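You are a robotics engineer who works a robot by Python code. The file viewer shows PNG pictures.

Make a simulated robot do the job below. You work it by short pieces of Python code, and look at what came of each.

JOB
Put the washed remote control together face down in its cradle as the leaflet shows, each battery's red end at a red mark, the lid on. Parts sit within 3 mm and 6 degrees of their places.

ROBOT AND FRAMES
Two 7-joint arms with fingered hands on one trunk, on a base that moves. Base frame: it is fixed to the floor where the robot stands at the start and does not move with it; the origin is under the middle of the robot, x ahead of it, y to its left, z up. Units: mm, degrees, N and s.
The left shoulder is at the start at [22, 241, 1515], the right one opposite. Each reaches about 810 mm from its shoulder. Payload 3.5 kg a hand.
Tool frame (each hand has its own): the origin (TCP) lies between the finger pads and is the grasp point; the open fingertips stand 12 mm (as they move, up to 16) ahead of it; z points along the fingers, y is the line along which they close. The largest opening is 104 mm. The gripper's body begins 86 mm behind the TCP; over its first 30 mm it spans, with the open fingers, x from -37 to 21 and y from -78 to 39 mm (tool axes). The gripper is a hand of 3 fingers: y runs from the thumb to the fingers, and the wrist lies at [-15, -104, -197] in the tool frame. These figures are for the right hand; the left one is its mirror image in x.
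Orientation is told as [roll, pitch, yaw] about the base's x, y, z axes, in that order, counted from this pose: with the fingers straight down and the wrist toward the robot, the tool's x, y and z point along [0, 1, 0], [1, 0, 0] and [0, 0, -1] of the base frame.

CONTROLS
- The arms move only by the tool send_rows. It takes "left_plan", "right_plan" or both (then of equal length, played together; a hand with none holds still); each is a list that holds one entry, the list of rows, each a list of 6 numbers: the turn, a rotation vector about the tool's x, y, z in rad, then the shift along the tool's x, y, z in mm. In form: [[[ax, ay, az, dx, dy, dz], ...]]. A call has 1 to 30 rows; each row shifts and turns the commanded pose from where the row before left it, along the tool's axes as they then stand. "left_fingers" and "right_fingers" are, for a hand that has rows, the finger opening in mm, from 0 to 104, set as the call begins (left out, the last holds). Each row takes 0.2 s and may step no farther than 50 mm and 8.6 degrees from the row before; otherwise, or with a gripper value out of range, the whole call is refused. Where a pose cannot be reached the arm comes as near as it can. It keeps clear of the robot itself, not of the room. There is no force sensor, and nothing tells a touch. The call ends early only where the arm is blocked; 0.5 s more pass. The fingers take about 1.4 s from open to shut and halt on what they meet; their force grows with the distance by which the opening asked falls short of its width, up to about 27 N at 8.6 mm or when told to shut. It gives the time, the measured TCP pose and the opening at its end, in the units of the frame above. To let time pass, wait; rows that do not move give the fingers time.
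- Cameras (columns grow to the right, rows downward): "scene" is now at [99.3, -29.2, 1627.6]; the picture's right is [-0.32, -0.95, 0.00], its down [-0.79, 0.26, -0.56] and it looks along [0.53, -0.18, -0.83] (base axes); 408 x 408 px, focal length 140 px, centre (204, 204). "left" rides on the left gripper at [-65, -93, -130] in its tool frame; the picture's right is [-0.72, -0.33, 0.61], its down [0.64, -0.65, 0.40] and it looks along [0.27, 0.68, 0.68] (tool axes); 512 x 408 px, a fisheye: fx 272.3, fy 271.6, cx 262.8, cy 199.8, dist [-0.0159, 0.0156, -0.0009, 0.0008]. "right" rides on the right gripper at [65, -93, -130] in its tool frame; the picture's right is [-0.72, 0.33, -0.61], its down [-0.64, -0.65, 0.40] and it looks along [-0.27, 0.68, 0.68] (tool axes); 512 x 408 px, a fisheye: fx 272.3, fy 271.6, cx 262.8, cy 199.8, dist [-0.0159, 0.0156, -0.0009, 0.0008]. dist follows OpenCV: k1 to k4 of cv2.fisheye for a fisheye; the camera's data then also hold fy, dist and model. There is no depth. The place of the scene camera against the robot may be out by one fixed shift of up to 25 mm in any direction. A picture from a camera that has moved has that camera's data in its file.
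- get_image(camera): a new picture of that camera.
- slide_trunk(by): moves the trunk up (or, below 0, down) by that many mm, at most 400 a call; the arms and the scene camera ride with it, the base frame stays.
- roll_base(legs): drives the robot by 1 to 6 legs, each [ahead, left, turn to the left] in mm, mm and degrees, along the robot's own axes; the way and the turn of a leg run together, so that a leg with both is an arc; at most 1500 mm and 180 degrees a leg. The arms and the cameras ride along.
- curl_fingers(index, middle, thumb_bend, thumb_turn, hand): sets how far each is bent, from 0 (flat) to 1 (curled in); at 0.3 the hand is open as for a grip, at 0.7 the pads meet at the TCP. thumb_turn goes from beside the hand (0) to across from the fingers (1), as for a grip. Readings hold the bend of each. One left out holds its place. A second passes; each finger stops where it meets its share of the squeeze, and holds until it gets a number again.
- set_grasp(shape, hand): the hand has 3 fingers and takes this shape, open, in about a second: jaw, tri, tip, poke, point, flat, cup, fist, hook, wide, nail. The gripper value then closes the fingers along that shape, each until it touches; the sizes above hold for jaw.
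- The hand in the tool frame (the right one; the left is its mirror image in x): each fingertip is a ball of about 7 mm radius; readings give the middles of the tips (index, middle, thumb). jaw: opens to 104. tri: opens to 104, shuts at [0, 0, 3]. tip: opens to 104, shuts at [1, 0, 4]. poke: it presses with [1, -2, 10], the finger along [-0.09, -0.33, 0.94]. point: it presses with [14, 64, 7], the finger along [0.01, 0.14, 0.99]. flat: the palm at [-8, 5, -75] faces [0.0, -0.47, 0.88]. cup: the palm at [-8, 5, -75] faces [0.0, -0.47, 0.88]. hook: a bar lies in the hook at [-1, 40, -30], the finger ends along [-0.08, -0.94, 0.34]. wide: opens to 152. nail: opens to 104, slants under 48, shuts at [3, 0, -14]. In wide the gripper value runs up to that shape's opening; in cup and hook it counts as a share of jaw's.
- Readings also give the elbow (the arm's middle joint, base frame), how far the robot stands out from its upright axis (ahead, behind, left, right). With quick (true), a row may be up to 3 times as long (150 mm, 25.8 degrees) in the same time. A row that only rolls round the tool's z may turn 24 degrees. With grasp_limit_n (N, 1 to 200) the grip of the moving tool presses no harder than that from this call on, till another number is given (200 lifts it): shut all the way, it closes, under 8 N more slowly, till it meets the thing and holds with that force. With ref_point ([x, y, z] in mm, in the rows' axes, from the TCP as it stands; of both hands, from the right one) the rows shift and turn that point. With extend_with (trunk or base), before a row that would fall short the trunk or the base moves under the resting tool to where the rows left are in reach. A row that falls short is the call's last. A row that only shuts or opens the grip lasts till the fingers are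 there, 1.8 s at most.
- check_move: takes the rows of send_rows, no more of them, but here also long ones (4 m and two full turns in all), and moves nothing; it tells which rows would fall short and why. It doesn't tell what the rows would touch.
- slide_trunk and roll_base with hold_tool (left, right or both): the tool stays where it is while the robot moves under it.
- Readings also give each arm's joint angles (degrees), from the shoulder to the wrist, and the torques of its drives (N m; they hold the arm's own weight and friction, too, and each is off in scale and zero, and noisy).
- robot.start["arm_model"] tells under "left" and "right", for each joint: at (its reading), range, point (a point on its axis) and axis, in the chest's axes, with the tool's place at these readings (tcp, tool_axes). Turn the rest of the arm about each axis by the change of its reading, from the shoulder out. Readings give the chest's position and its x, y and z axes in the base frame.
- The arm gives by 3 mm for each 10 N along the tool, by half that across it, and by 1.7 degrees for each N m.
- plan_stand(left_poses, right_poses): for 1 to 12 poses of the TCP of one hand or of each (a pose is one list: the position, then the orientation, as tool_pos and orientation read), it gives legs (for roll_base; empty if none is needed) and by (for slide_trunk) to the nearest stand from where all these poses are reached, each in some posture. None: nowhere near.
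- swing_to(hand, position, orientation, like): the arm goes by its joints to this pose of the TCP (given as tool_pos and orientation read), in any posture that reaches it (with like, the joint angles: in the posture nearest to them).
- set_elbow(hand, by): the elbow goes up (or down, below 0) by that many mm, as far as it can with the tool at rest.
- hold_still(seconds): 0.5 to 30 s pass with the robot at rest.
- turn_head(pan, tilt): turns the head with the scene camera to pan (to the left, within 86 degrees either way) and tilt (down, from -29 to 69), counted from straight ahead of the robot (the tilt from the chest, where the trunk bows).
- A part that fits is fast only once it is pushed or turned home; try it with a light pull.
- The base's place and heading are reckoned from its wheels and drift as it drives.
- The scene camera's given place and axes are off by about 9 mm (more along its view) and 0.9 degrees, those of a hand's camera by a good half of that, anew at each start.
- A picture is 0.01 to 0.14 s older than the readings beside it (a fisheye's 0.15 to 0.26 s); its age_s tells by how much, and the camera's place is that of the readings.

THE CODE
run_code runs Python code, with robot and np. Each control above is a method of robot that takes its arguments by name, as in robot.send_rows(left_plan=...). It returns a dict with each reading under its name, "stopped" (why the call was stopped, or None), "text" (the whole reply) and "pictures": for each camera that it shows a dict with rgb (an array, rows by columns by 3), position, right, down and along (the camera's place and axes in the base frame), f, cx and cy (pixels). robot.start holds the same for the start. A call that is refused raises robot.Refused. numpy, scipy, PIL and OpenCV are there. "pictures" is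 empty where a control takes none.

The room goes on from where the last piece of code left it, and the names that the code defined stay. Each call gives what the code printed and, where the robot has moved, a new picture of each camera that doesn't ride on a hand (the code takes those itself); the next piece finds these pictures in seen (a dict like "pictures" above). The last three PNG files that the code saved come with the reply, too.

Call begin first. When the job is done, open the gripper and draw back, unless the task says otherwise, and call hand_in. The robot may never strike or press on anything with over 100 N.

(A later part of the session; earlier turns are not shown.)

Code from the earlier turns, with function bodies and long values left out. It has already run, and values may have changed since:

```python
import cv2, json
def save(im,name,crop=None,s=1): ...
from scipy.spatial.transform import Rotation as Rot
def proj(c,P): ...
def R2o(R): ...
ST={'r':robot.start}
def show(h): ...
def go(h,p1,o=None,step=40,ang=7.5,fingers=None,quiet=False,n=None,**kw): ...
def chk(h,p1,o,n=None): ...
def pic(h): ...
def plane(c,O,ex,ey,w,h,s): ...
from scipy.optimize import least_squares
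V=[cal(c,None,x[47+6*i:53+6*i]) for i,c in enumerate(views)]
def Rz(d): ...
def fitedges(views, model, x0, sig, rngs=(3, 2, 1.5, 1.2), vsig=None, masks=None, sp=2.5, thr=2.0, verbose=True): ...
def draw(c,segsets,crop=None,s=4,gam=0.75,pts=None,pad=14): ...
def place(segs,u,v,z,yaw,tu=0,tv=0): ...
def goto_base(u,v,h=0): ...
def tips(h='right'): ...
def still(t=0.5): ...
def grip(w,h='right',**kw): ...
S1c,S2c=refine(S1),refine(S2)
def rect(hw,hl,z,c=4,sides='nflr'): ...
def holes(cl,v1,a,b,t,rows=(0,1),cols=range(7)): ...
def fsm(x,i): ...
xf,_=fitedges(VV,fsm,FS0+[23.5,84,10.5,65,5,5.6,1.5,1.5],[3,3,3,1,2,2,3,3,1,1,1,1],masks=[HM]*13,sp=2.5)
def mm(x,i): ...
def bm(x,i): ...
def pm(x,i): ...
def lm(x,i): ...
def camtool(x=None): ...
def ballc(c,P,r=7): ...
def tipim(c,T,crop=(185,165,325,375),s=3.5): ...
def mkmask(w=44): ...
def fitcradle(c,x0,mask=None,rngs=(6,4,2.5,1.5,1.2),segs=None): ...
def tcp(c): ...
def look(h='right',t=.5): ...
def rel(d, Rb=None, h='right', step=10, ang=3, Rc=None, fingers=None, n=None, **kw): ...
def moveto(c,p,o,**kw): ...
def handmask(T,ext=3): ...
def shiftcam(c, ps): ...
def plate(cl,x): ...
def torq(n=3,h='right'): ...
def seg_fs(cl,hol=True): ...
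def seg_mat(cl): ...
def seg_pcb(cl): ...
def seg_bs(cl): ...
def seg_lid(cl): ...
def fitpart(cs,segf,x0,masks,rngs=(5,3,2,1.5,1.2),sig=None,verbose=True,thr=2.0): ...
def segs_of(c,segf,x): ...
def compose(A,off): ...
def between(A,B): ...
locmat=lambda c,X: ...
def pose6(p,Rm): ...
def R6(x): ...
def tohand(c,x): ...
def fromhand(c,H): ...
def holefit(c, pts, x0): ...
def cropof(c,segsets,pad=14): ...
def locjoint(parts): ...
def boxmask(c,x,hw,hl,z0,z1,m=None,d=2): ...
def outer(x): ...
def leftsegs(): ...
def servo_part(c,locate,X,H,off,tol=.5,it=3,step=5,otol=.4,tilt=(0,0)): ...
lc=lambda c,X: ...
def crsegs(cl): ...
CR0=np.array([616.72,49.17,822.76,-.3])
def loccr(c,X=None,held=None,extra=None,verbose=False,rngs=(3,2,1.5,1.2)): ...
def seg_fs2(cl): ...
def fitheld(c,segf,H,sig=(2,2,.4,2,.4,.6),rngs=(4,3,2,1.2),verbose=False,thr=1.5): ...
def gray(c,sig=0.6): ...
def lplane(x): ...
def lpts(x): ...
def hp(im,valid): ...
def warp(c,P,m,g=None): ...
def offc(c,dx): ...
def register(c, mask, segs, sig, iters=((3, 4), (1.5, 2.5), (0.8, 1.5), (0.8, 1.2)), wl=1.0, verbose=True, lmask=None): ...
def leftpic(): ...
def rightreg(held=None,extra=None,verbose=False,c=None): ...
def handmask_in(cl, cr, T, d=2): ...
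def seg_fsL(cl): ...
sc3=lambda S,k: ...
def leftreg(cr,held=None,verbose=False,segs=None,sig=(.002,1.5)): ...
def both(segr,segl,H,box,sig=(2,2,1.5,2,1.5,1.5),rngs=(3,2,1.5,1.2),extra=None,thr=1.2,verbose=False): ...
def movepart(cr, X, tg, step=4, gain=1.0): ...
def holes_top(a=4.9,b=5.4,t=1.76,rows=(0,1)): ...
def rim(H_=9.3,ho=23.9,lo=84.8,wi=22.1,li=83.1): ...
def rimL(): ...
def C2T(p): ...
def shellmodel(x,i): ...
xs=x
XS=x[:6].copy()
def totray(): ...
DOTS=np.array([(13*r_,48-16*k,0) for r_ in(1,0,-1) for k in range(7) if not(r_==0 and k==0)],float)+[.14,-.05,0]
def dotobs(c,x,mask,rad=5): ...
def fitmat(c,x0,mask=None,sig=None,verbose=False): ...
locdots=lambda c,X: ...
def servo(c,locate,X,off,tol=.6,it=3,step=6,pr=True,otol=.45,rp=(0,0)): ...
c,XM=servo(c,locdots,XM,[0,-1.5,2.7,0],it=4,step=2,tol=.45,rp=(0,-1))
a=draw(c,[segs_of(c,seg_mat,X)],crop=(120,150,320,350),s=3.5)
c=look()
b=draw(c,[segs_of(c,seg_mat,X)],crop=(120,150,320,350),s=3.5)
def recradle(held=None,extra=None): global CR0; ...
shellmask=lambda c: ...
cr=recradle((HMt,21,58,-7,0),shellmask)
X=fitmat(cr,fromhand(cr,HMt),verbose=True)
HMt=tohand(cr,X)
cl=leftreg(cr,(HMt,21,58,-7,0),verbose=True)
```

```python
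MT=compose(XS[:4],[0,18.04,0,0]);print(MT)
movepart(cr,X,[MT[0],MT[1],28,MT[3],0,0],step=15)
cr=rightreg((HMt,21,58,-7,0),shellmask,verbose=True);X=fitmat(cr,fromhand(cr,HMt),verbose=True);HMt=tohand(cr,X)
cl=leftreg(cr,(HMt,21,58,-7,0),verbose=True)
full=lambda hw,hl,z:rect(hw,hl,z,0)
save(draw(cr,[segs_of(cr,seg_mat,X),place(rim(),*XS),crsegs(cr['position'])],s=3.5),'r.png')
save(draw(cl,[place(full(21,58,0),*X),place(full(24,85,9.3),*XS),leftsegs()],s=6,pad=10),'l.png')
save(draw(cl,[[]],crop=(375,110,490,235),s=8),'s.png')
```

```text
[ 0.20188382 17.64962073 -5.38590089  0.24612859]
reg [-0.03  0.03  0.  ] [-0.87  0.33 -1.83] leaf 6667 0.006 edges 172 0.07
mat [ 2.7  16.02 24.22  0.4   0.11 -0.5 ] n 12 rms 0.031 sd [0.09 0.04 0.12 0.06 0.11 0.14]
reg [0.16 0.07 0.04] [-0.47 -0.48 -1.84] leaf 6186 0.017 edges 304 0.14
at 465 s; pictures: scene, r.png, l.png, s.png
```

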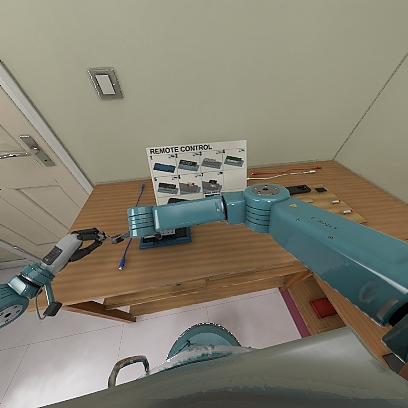

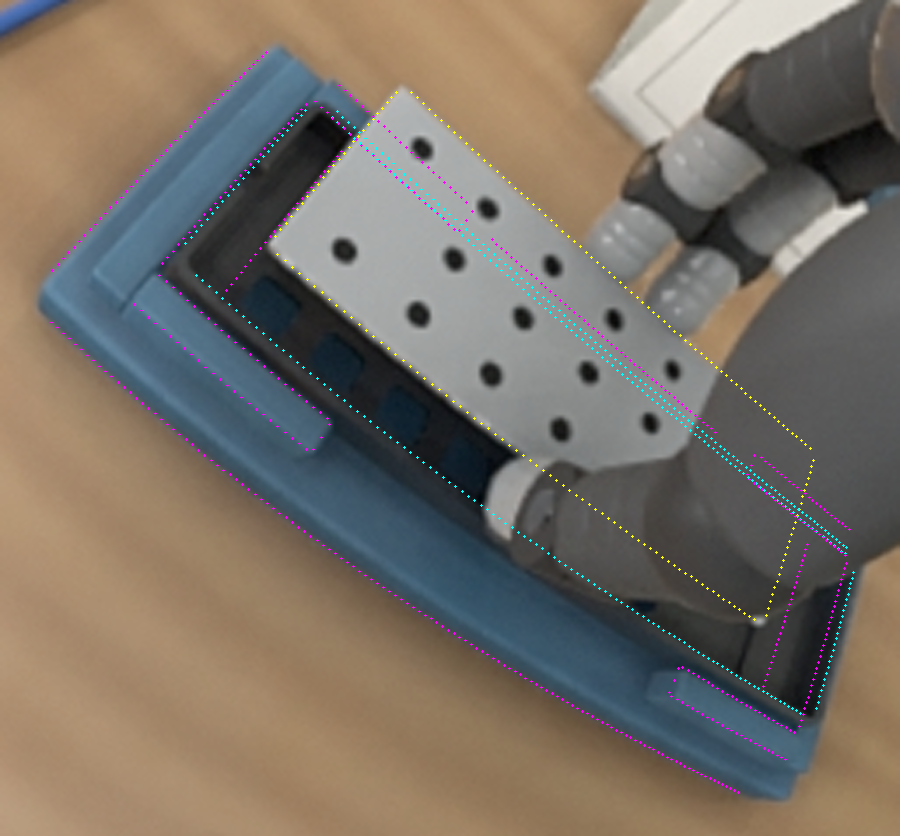

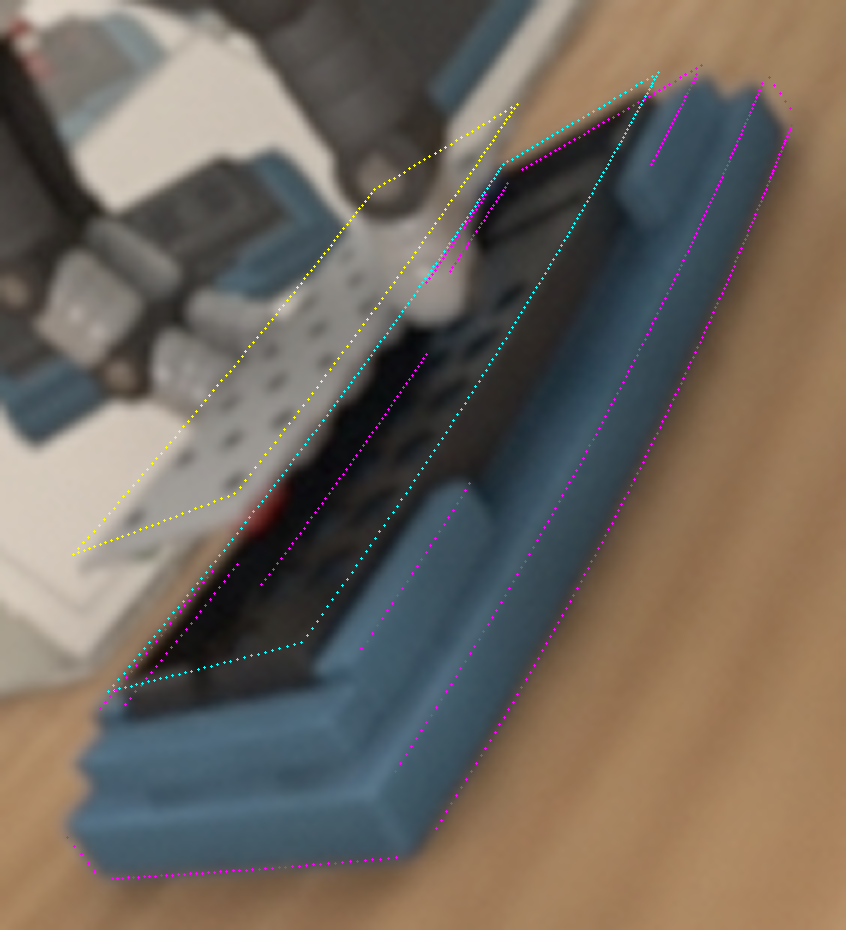

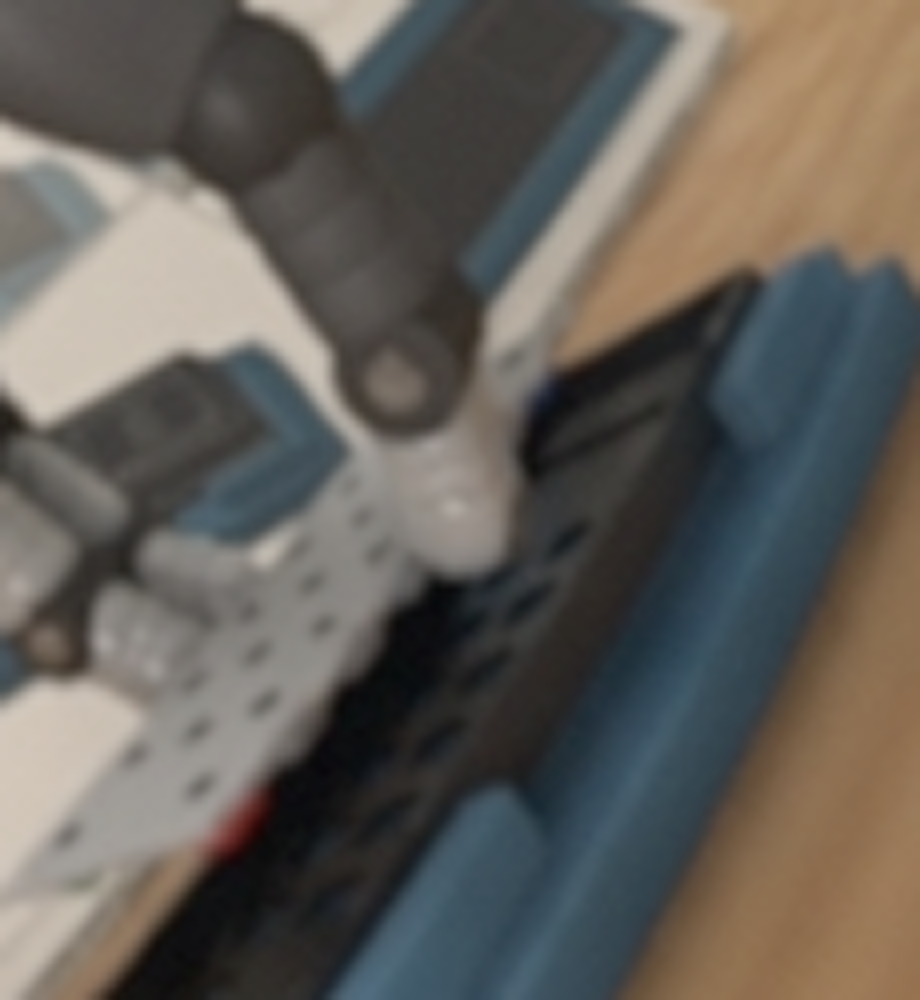

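```python
CR0=np.array([617.3,48.5,822.9,-.5])
def shellsegs(cl_,holes_=True):
    x=xs;S=(holes_top(x[6],x[7],x[8],rows=(0,1)) if holes_ else [])+rim(9.3,x[9],x[10],x[11],x[12])
    return place(S,*XS)
def outercr(cl_):
    # cradle edges that stay clear of the seated shell
    return [s_ for s_ in crsegs(cl_) if max(abs(s_[0][0]),abs(s_[1][0]))>30 or abs(s_[0][1])>90]
def rreg(held=None,segs=None,verbose=False,c=None,big=False):
    c=shiftcam(look() if c is None else c,CR0);m=handmask(tips())
    if held is not None: m=boxmask(c,fromhand(c,held[0]),*held[1:],m=m,d=3)
    its=((2,3),(.8,1.5),(.8,1.2))
    if big: its=((5,8),(3,5))+its
    S=outercr(c['position']);c1,y=register(c,m|boxmask(c,XS,24,85,0,TOPZ,d=0),S,(np.array(.0008),4 if big else 1.2),iters=its,verbose=verbose)
    return c1,m
TOPZ=9.3
def shellcheck(cr,m,holes_=True):
    S=shellsegs(cr['position'],holes_);x,_=fitedges([cr],lambda x,i:place(S,x[0],x[1],x[2],0),[0,0,0],[.5,.5,.3],rngs=(1.5,1.2),masks=[m],thr=1.0,sp=1.5,verbose=False);return x
def mattarget(phi,dz,dv=.3):
    Rm=Rot.from_euler('xyz',[-phi,0,MT[3]],degrees=True).as_matrix();piv=MT[:3]+Rz(MT[3])@[0,58+dv,1.75+dz]
    return np.r_[piv-Rm@[0,58,-1.2],MT[3],-phi,0]
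print(mattarget(15,0))
cr,m=rreg((HMt,21,58,-5,0),verbose=True);X=fitmat(cr,fromhand(cr,HMt),verbose=True);print(shellcheck(cr,m))
tg=mattarget(15,14);H=tohand(cr,X);Rb=R6(tg)@H[1].T;pT=C2T(tg[:3]-Rb@H[0]);chk('right',pT-[0,0,14],Rz(CR0[3])@Rb)
HMt=movepart(cr,X,tg)
cr,m=rreg((HMt,21,58,-5,0),verbose=True);X=fitmat(cr,fromhand(cr,HMt),verbose=True);print(shellcheck(cr,m),(X-tg).round(2));show('right')
save(draw(cr,[segs_of(cr,seg_mat,X),shellsegs(cr['position']),outercr(cr['position'])],s=3.5),'r.png')
```

```text
[  0.19077123  20.2364818   12.53471472   0.24612859 -15.           0.        ]
reg [-0.05  0.02  0.09] [-1.91  0.77 -0.15] leaf 6682 0.007 edges 171 0.06
mat [ 2.75 15.95 24.16  0.35  0.07 -0.52] n 12 rms 0.032 sd [0.09 0.04 0.12 0.06 0.12 0.14]
[-0.41381176  0.96875702  0.66574102]
every row is in reach
reg [-0.02 -0.02  0.07] [-0.97  0.75  0.23] leaf 3083 0.008 edges 140 0.09
mat [  0.23  21.56  28.32   0.26 -15.26   0.04] n 12 rms 0.029 sd [0.08 0.07 0.1  0.08 0.12 0.14]
[-0.27413769  0.30067986  0.53065742] [ 0.04  1.32  1.79  0.01 -0.26  0.04]
right p [620.   69.4 854.7] o [-16.3   0.1   1.2] w 39.5 q [80.5, -15.4, -94.5, 70.0, 35.0, -95.8, 79.8] elb [ 474. -166. 1086.] t 469.1 stopped None
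at 469 s; pictures: scene, r.png
```

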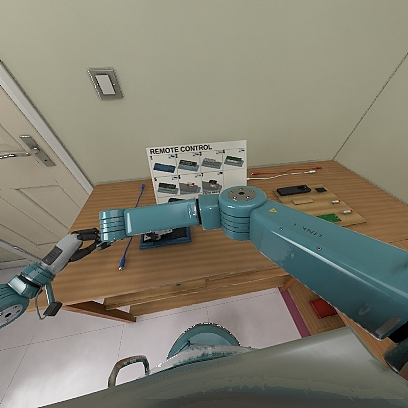

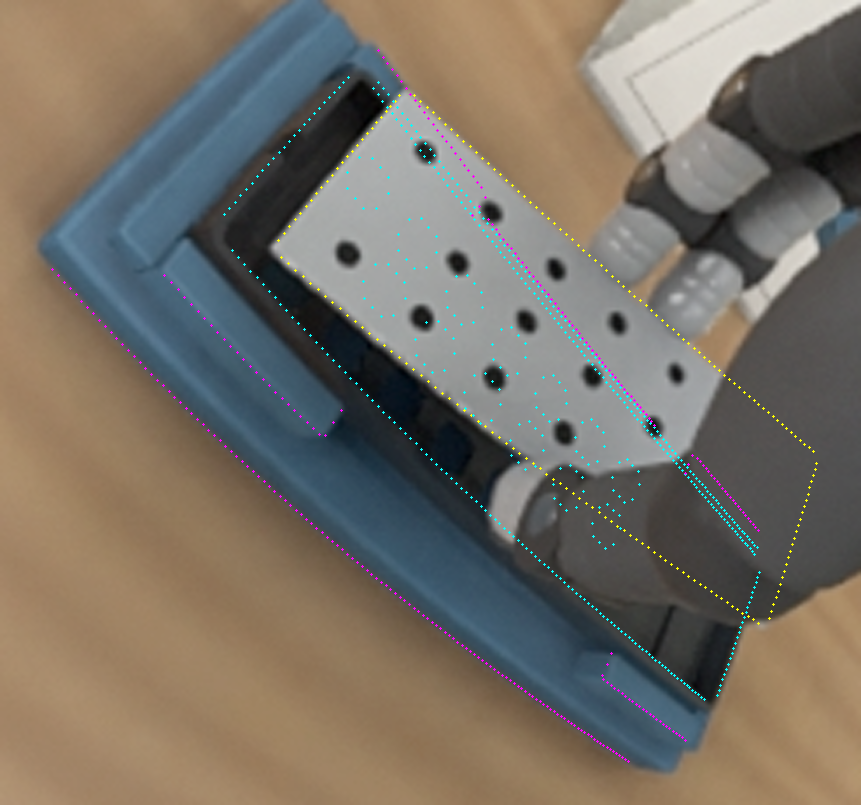

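```python
def matstep(tg,it=3,tol=.4,step=2):
    global cr,X,HMt,m
    for k in range(it):
        HMt=movepart(cr,X,tg,step=step)
        cr,m=rreg((HMt,21,58,-5,0));X=fitmat(cr,fromhand(cr,HMt));e=X-tg
        piv=X[:3]+R6(X)@[0,58,-1.2]-(tg[:3]+R6(tg)@[0,58,-1.2])
        print('err',e.round(2),'left end',piv.round(2),'inhand',tohand(cr,X)[0].round(2),'tq',ST['r']['right_joint torques'])
        if np.abs(e[:2]).max()<tol and abs(e[2])<.7 and abs(e[3])<.25: break
matstep(mattarget(15,9.5))
print(shellcheck(cr,m))
a=draw(cr,[shellsegs(cr['position'],False)],crop=(100,130,300,330),s=3.8,gam=.6)
matstep(mattarget(15,4),it=2)
b=draw(cr,[shellsegs(cr['position'],False)],crop=(100,130,300,330),s=3.8,gam=.6)
save(np.hstack([a,b]),'r.png')
cl=pic('left');save(draw(cl,[[]],crop=(375,110,500,255),s=6,gam=.6),'l.png')
```

```text
err [ 0.04  0.06  0.69  0.03 -0.2   0.07] left end [-0.01  0.    0.49] inhand [ 1.32 -1.18  2.26] tq [11.43, -2.56, 4.29, 0.76, -0.62, -0.24, 0.21]
[-0.383078    0.45067872  0.58622867]
err [-0.42 -0.93 -0.26  0.03 -0.19  0.12] left end [-0.48 -0.99 -0.44] inhand [ 1.35 -1.24  2.17] tq [11.56, -2.55, 4.25, 0.74, -0.62, -0.22, 0.21]
err [-0.33 -0.17 -1.1   0.03 -0.25  0.2 ] left end [-0.42 -0.24 -1.34] inhand [ 1.38 -1.28  2.12] tq [11.4, -2.51, 4.23, 0.83, -0.62, -0.22, 0.22]
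at 473 s; pictures: scene, r.png, l.png
```

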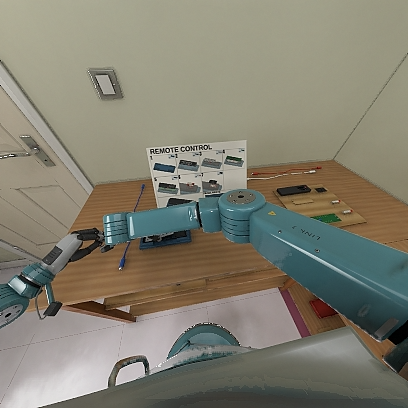

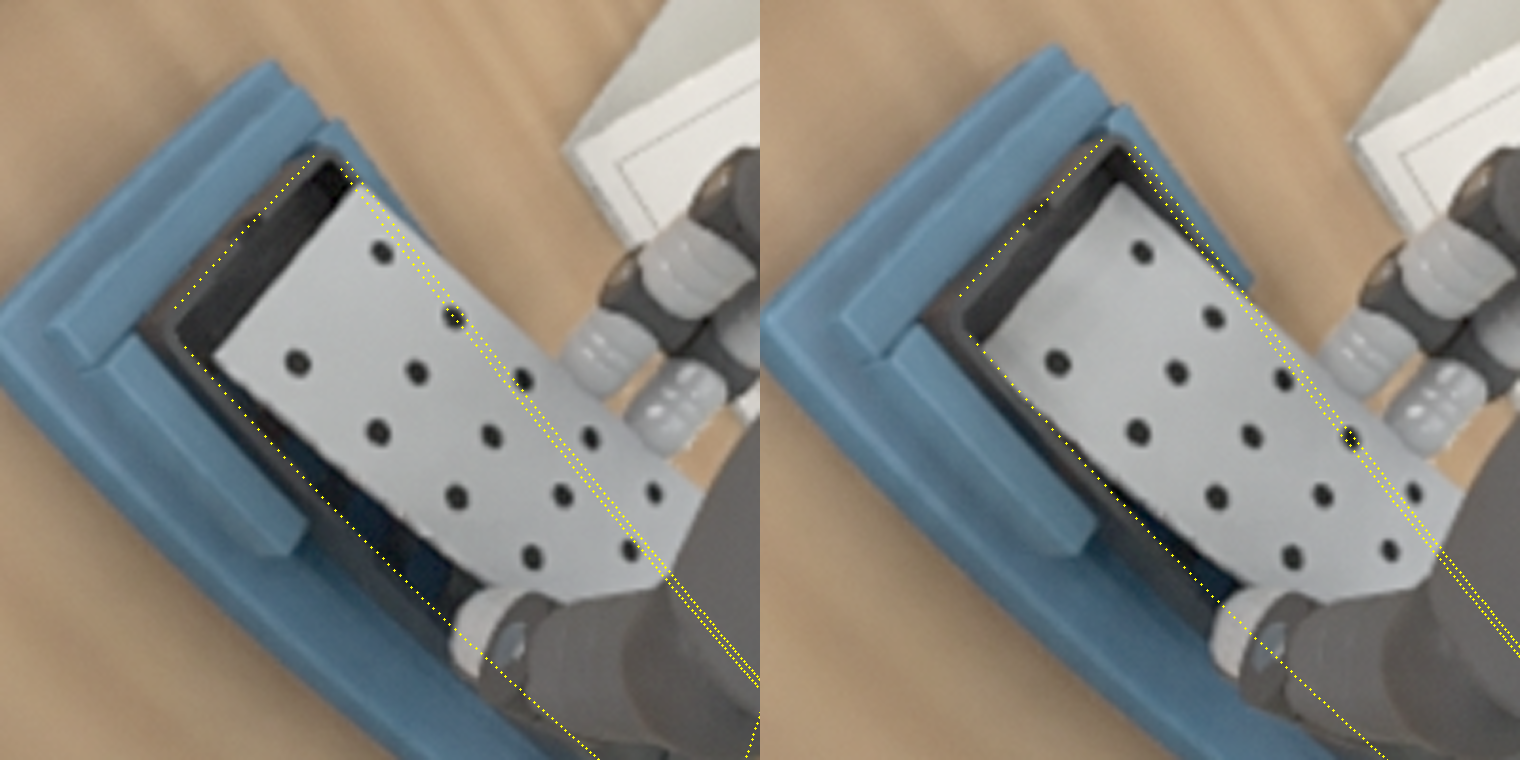

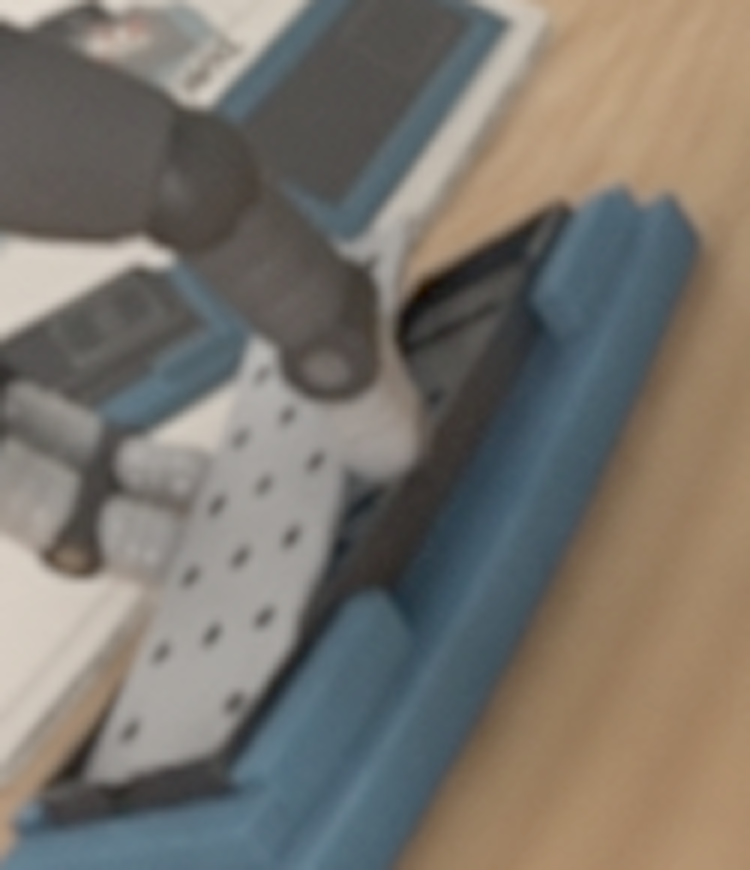

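```python
matstep(mattarget(16.2,1.0)+[.1,0,0,0,0,0],it=3,step=1)
a=draw(cr,[shellsegs(cr['position'],False)],crop=(100,130,300,330),s=3.8,gam=.6)
if np.abs((X-mattarget(16.2,1.0))[:2]).max()<.65:
    grip(48)
    cr,m=rreg((tohand(cr,np.r_[MT[:2],-2.45,MT[3]]),21,58,-1,3))
    b=draw(cr,[place(full(21,58,0),*np.r_[MT[:2],-2.45,MT[3]])],crop=(100,130,300,330),s=3.8,gam=.6)
    a=np.hstack([a,b])
save(a,'r.png')
cl=pic('left');save(draw(cl,[[]],crop=(375,110,500,255),s=6,gam=.6),'l.png')
```

```text
err [ 0.06  1.28 -0.26  0.36  1.3   0.2 ] left end [-0.35  1.66  1.01] inhand [ 1.36 -1.3   2.02] tq [11.32, -2.9, 4.06, 0.94, -0.62, -0.19, 0.22]
err [-0.18 -0.81  0.08 -0.17  0.51  0.03] left end [-0.02 -0.66  0.58] inhand [ 1.34 -1.29  2.02] tq [11.25, -2.66, 4.01, 0.8, -0.63, -0.24, 0.21]
err [0.14 0.62 0.5  0.14 0.41 0.23] left end [-0.07  0.74  0.9 ] inhand [ 1.31 -1.36  1.91] tq [11.12, -2.55, 3.91, 0.97, -0.66, -0.21, 0.22]
grip 48 -> 46.9 [[5.6, 30.3, 4.0], [-11.5, 31.5, 4.6], [0.1, -32.1, 3.4]] [0.52, 0.51, 0.53, 1.0]
at 479 s; pictures: scene, r.png, l.png
```

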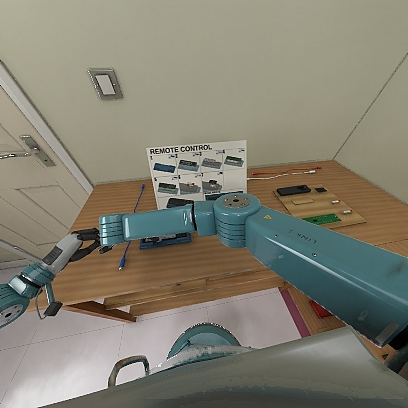

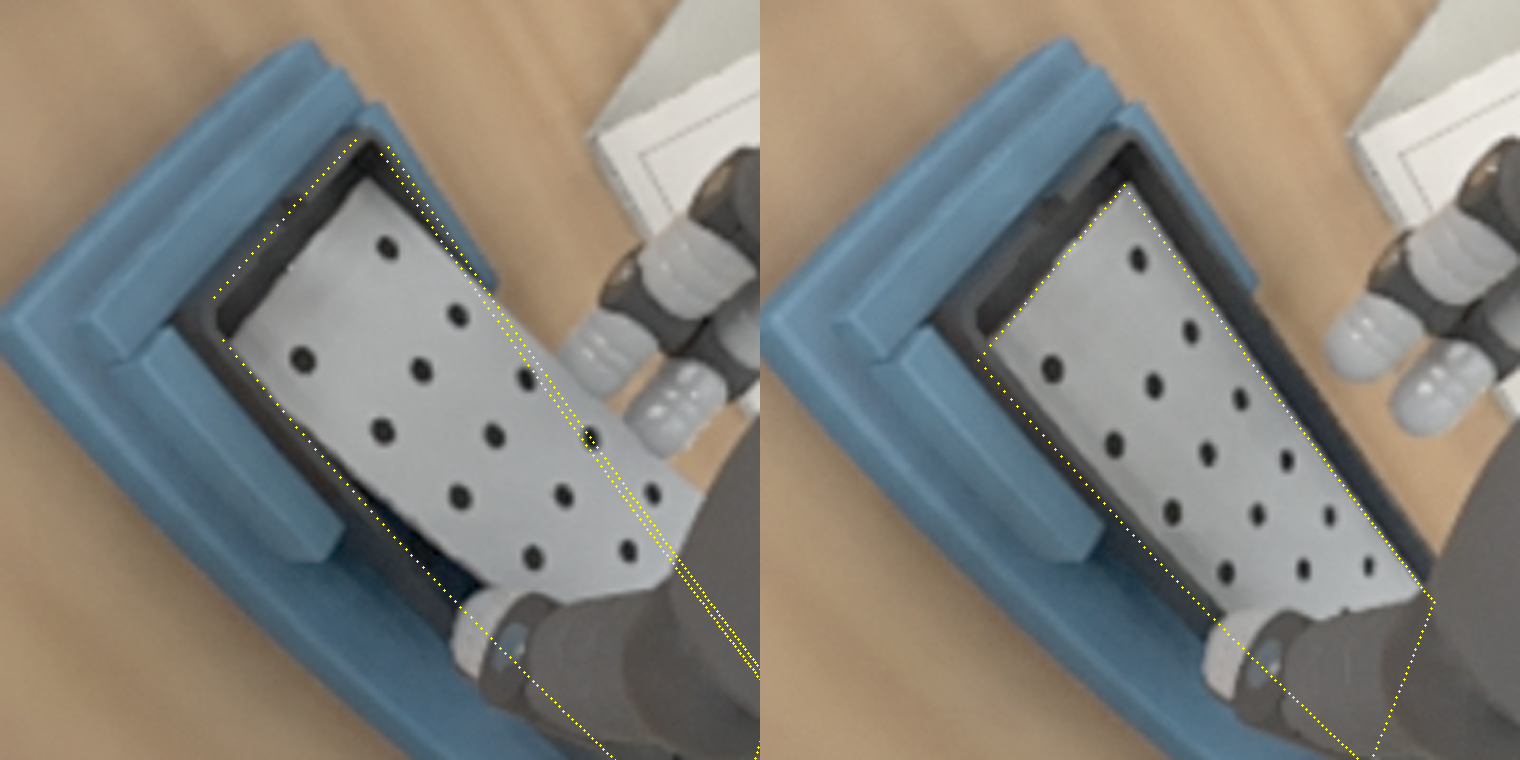

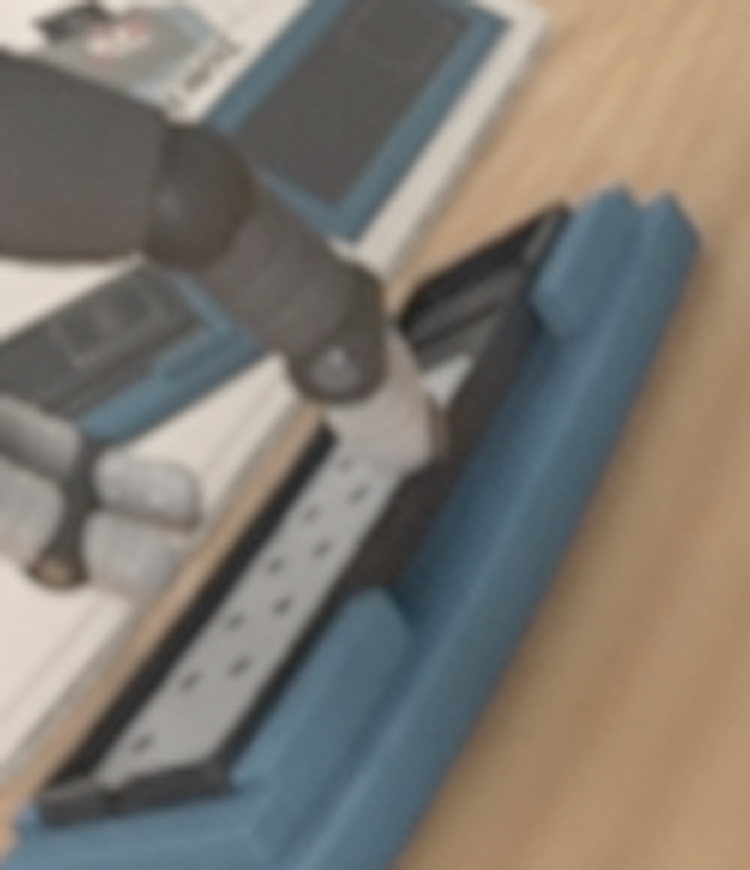

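```python
rel([0,0,20],step=5)
XMat=np.r_[MT[:2],-2.45,MT[3],0,0];SV2=[]
for p,o in [([20,-35,50],[0,0,0]),([-15,-70,50],[0,0,0])]:
    go('right',C2T(p),o,quiet=True,step=25);cr,m=rreg(verbose=True);X=fitmat(cr,XMat,verbose=True);print(between(XS,X),shellcheck(cr,m,False));SV2.append(cr)
XMat=X
save(draw(SV2[0],[shellsegs(SV2[0]['position'],False)],s=5,gam=.6),'r.png')
```

```text
reg [0.01 0.04 0.06] [-0.44  0.29  0.52] leaf 10324 0.006 edges 233 0.08
mat [-0.52 17.92 -0.38 -0.29  0.22 -0.22] n 19 rms 0.037 sd [0.04 0.02 0.09 0.05 0.14 0.22]
[-0.71578325 18.31541041  5.0105765  -0.53802186] [-0.16290544  0.62618785  1.03915674]
reg [-0.05  0.01  0.06] [-0.98  0.25  1.72] leaf 15184 0.004 edges 206 0.07
mat [-1.02 18.1  -0.05 -0.37  0.04 -0.34] n 20 rms 0.049 sd [0.06 0.02 0.1  0.07 0.12 0.16]
[-1.22238339 18.49346465  5.33876224 -0.61684215] [ 0.09991921 -0.47825768  0.20216587]
at 483 s; pictures: scene, r.png
```

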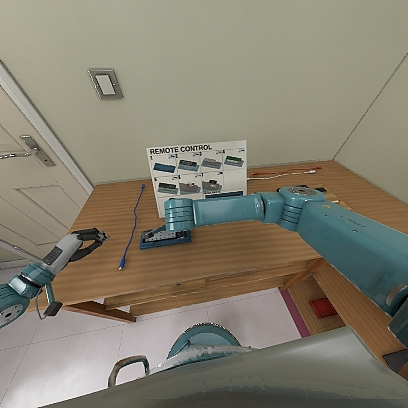

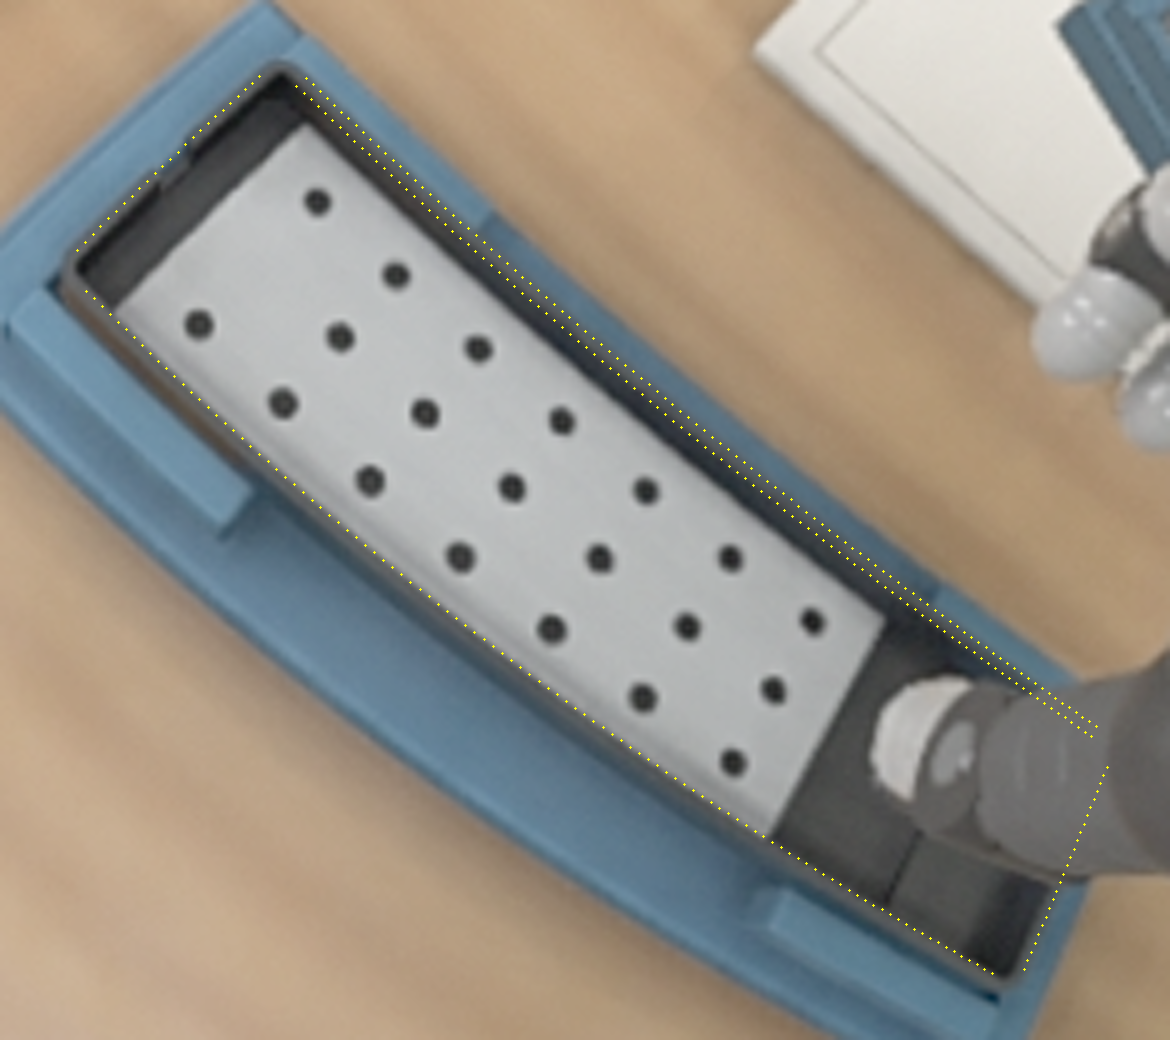

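```python
for p,o in [([50,-20,50],[0,0,0]),([-10,-110,60],[0,-15,0]),([0,-130,55],[0,0,25])]:
    go('right',C2T(p),o,quiet=True,step=25);cr,m=rreg(verbose=True);SV2.append(cr)
mk=handmask(tips(),1)
OB=[dotobs(c_,fitmat(c_,XMat),mk,5) for c_ in SV2]
def f(x):
    out=[]
    for i,(c_,(I,Q)) in enumerate(zip(SV2,OB)):
        out.append((proj(offc(c_,np.r_[0,0,0,x[7+3*i:10+3*i]]),(DOTS[I]*x[6])@R6(x[:6]).T+x[:3])-Q).ravel()/.08)
    return np.r_[np.concatenate(out),x[7:]/.25]
s=least_squares(f,np.r_[XMat,1,np.zeros(15)]);print(s.x[:7].round(3),s.x[7:].reshape(-1,3).round(2))
def rimonly(x,i):
    return place(rim(9.3,x[6],x[7],x[8],x[9])+[((-19,-x[9],9.3),(19,-x[9],9.3))],*x[:6])
x,_=fitedges(SV2,rimonly,np.r_[XS,xs[9:13]],[2,2,2,1,1,1,.5,.5,.5,.5],rngs=(1.6,1.3,1.1,1.0),masks=[mk]*5,thr=1.2,sp=1.5)
save(draw(SV2[4],[[]],crop=(0,60,260,330),s=4.5,gam=.55),'r.png');save(draw(SV2[3],[[]],crop=(0,60,260,330),s=4.5,gam=.55),'l.png')
```

```text
reg [-0.08 -0.01  0.08] [ 0.3  -0.06  0.85] leaf 7185 0.008 edges 217 0.12
reg [0.01 0.04 0.03] [-1.73 -0.19  1.35] leaf 17196 0.005 edges 185 0.16
reg [-0.01  0.08  0.08] [-1.68 -0.22  1.33] leaf 13041 0.005 edges 235 0.12
[-0.681 17.976 -0.309 -0.313  0.161 -0.151  1.   ] [[-0.14  0.04 -0.01]
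 [ 0.35 -0.11 -0.27]
 [-0.54  0.44 -0.04]
 [ 0.24 -0.21  0.22]
 [ 0.09 -0.16  0.1 ]]
fit [ 0.7   0.23 -5.75  0.02  0.13  0.1  24.2  84.81 22.24 84.79] sd [0.03 0.03 0.04 0.02 0.04 0.1  0.03 0.03 0.02 0.05] n/med [(327, 0.15), (311, 0.15), (347, 0.12), (320, 0.17), (349, 0.21)]
at 489 s; pictures: scene, r.png, l.png
```

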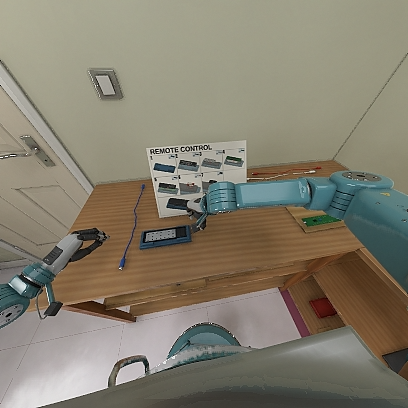

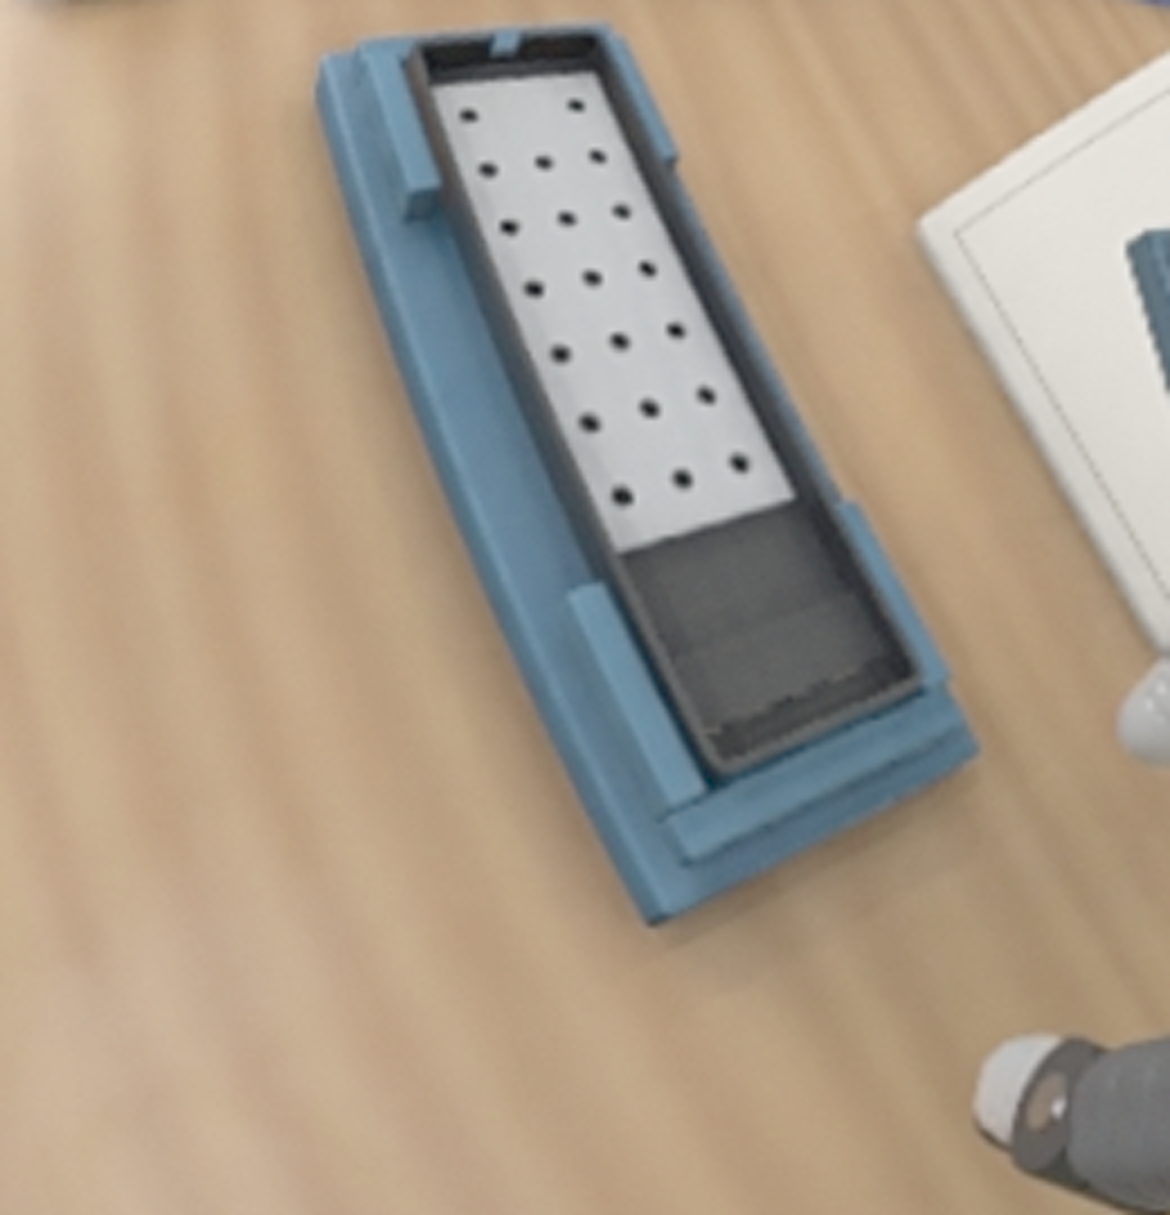

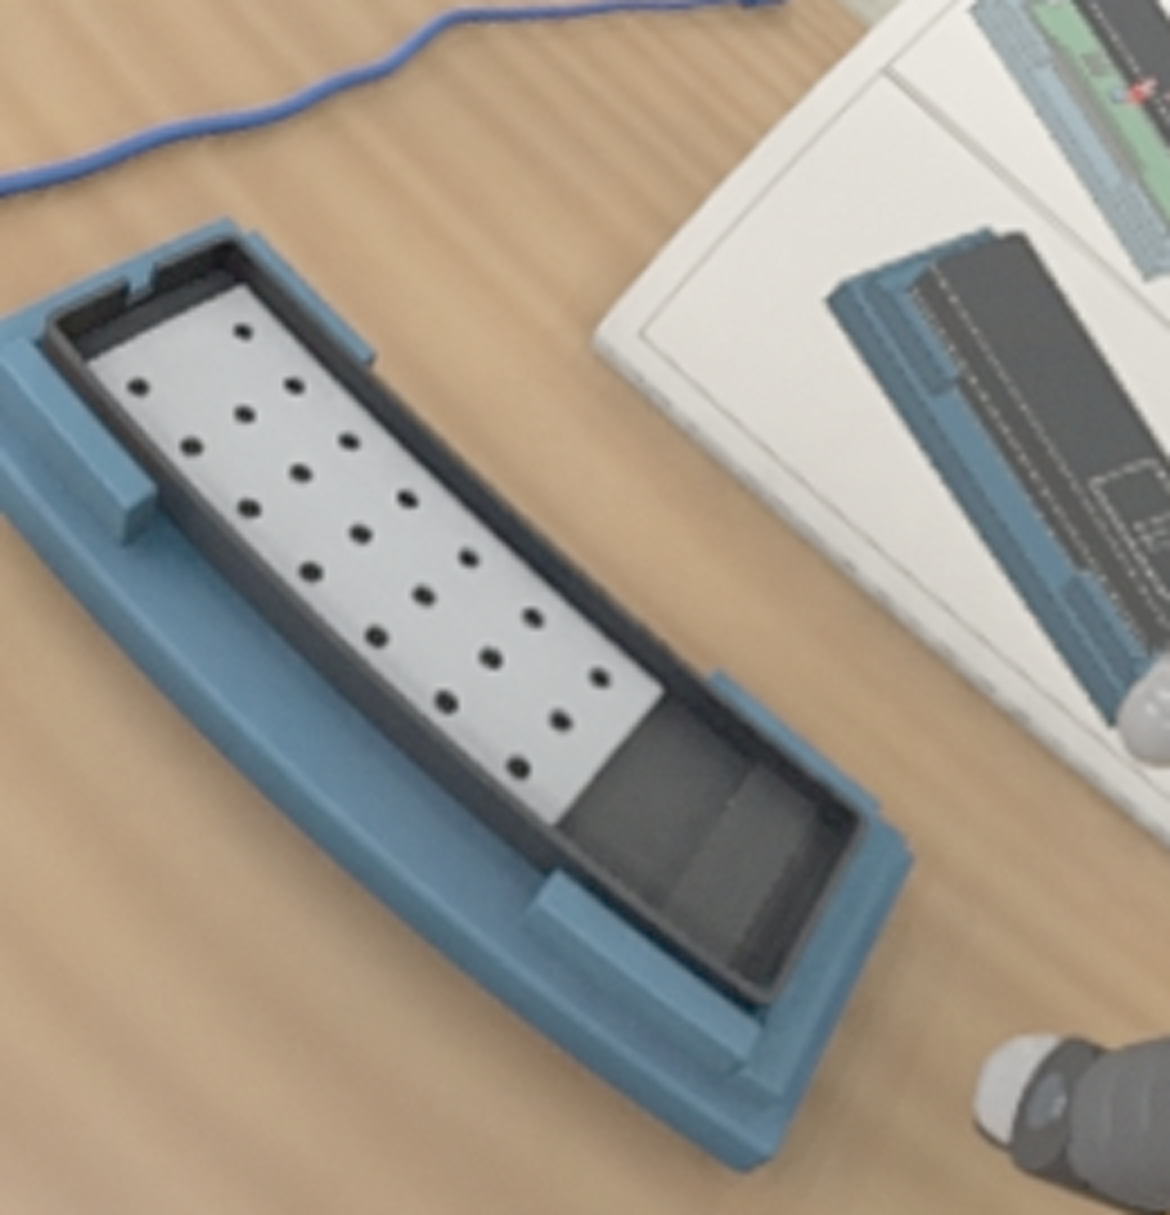

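```python
# ledge in the tray's low view (shell frame)
cs=shiftcam(S2c,xf[:4]);c9=shiftcam(V[9],xf[:4]);c5_=shiftcam(V[5],xf[:4])
def vview(c,u,v0,v1,z0,z1,s=14,gam=.5):
    im=plane(c,np.array([u,v1,z1]),np.array([0,-1.,0]),np.array([0,0,-1.]),v1-v0,z1-z0,s);return ((im/255.)**gam*255).astype(np.uint8)
def uview(c,v,u0,u1,z0,z1,s=14,gam=.5):
    im=plane(c,np.array([u0,v,z1]),np.array([1.,0,0]),np.array([0,0,-1.]),u1-u0,z1-z0,s);im=((im/255.)**gam*255).astype(np.uint8).copy()
    for z in range(int(z0),int(z1)+1,2): cv2.line(im,(0,int((z1-z)*s)),(20,int((z1-z)*s)),(255,255,0),1);cv2.putText(im,str(z),(22,int((z1-z)*s)+4),0,.45,(255,255,0),1)
    return im
print(cs['position'],c9['position'])
for nm,vs_ in (('tray',[cs,c9,shiftcam(V[6],xf[:4]),shiftcam(V[4],xf[:4])]),):
    x,_=fitedges(vs_,lambda x,i:[((-15,x[0],x[1]),(15,x[0],x[1]))],[-63,3.5],[3,3],rngs=(3,2,1.5),thr=.7,sp=1.5)
save(np.vstack([uview(cs,x[0],-30,30,-4,14),uview(c9,x[0],-30,30,-4,14)]),'s.png')
tgp=C2T([50,-90,55]);chk('right',tgp,[0,-35,65])
```

```text
[-108.54912671  167.84765064  126.57194115] [-93.60790719   9.63174449 226.48993234]
fit [-62.25   3.7 ] sd [0.08 0.1 ] n/med [(20, 0.05), (20, 0.09), (20, 0.04), (20, 0.17)]
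every row is in reach
at 489 s; pictures: scene, s.png
```

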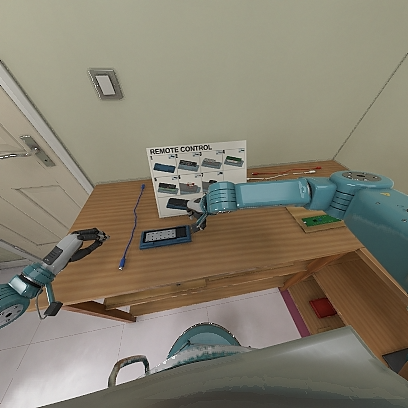

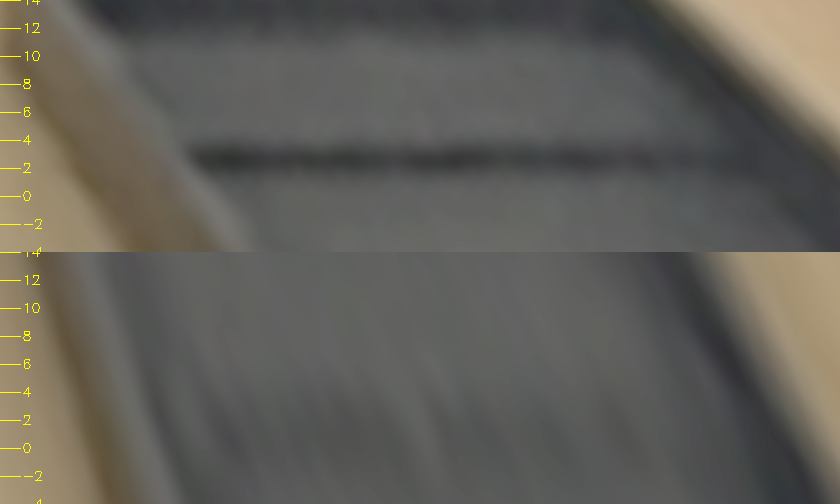

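```python
go('right',C2T([50,-90,55]),[0,-35,65],step=25)
c=shiftcam(look(),CR0);X=fitmat(c,XMat,verbose=True);print(c['position'])
save(draw(c,[[]],crop=(40,120,260,330),s=5,gam=.55),'r.png')
clow=shiftcam(c,X[:4]);save(uview(clow,-58,-30,30,-8,8,s=18),'s.png')
```

```text
right p [664.7 -44.1 875.2] o [ -0.3 -35.1  65.1] w 46.9 q [82.2, 37.5, -104.5, 93.2, 36.0, 6.8, 36.5] elb [ 450. -436. 1097.] t 490.7 stopped None
mat [-1.26 17.41 -1.12 -0.47 -0.34  0.34] n 8 rms 0.053 sd [0.27 0.76 0.41 0.12 0.14 0.33]
[ -72.75486331 -198.28301993  109.94540145]
at 491 s; pictures: scene, r.png, s.png
```

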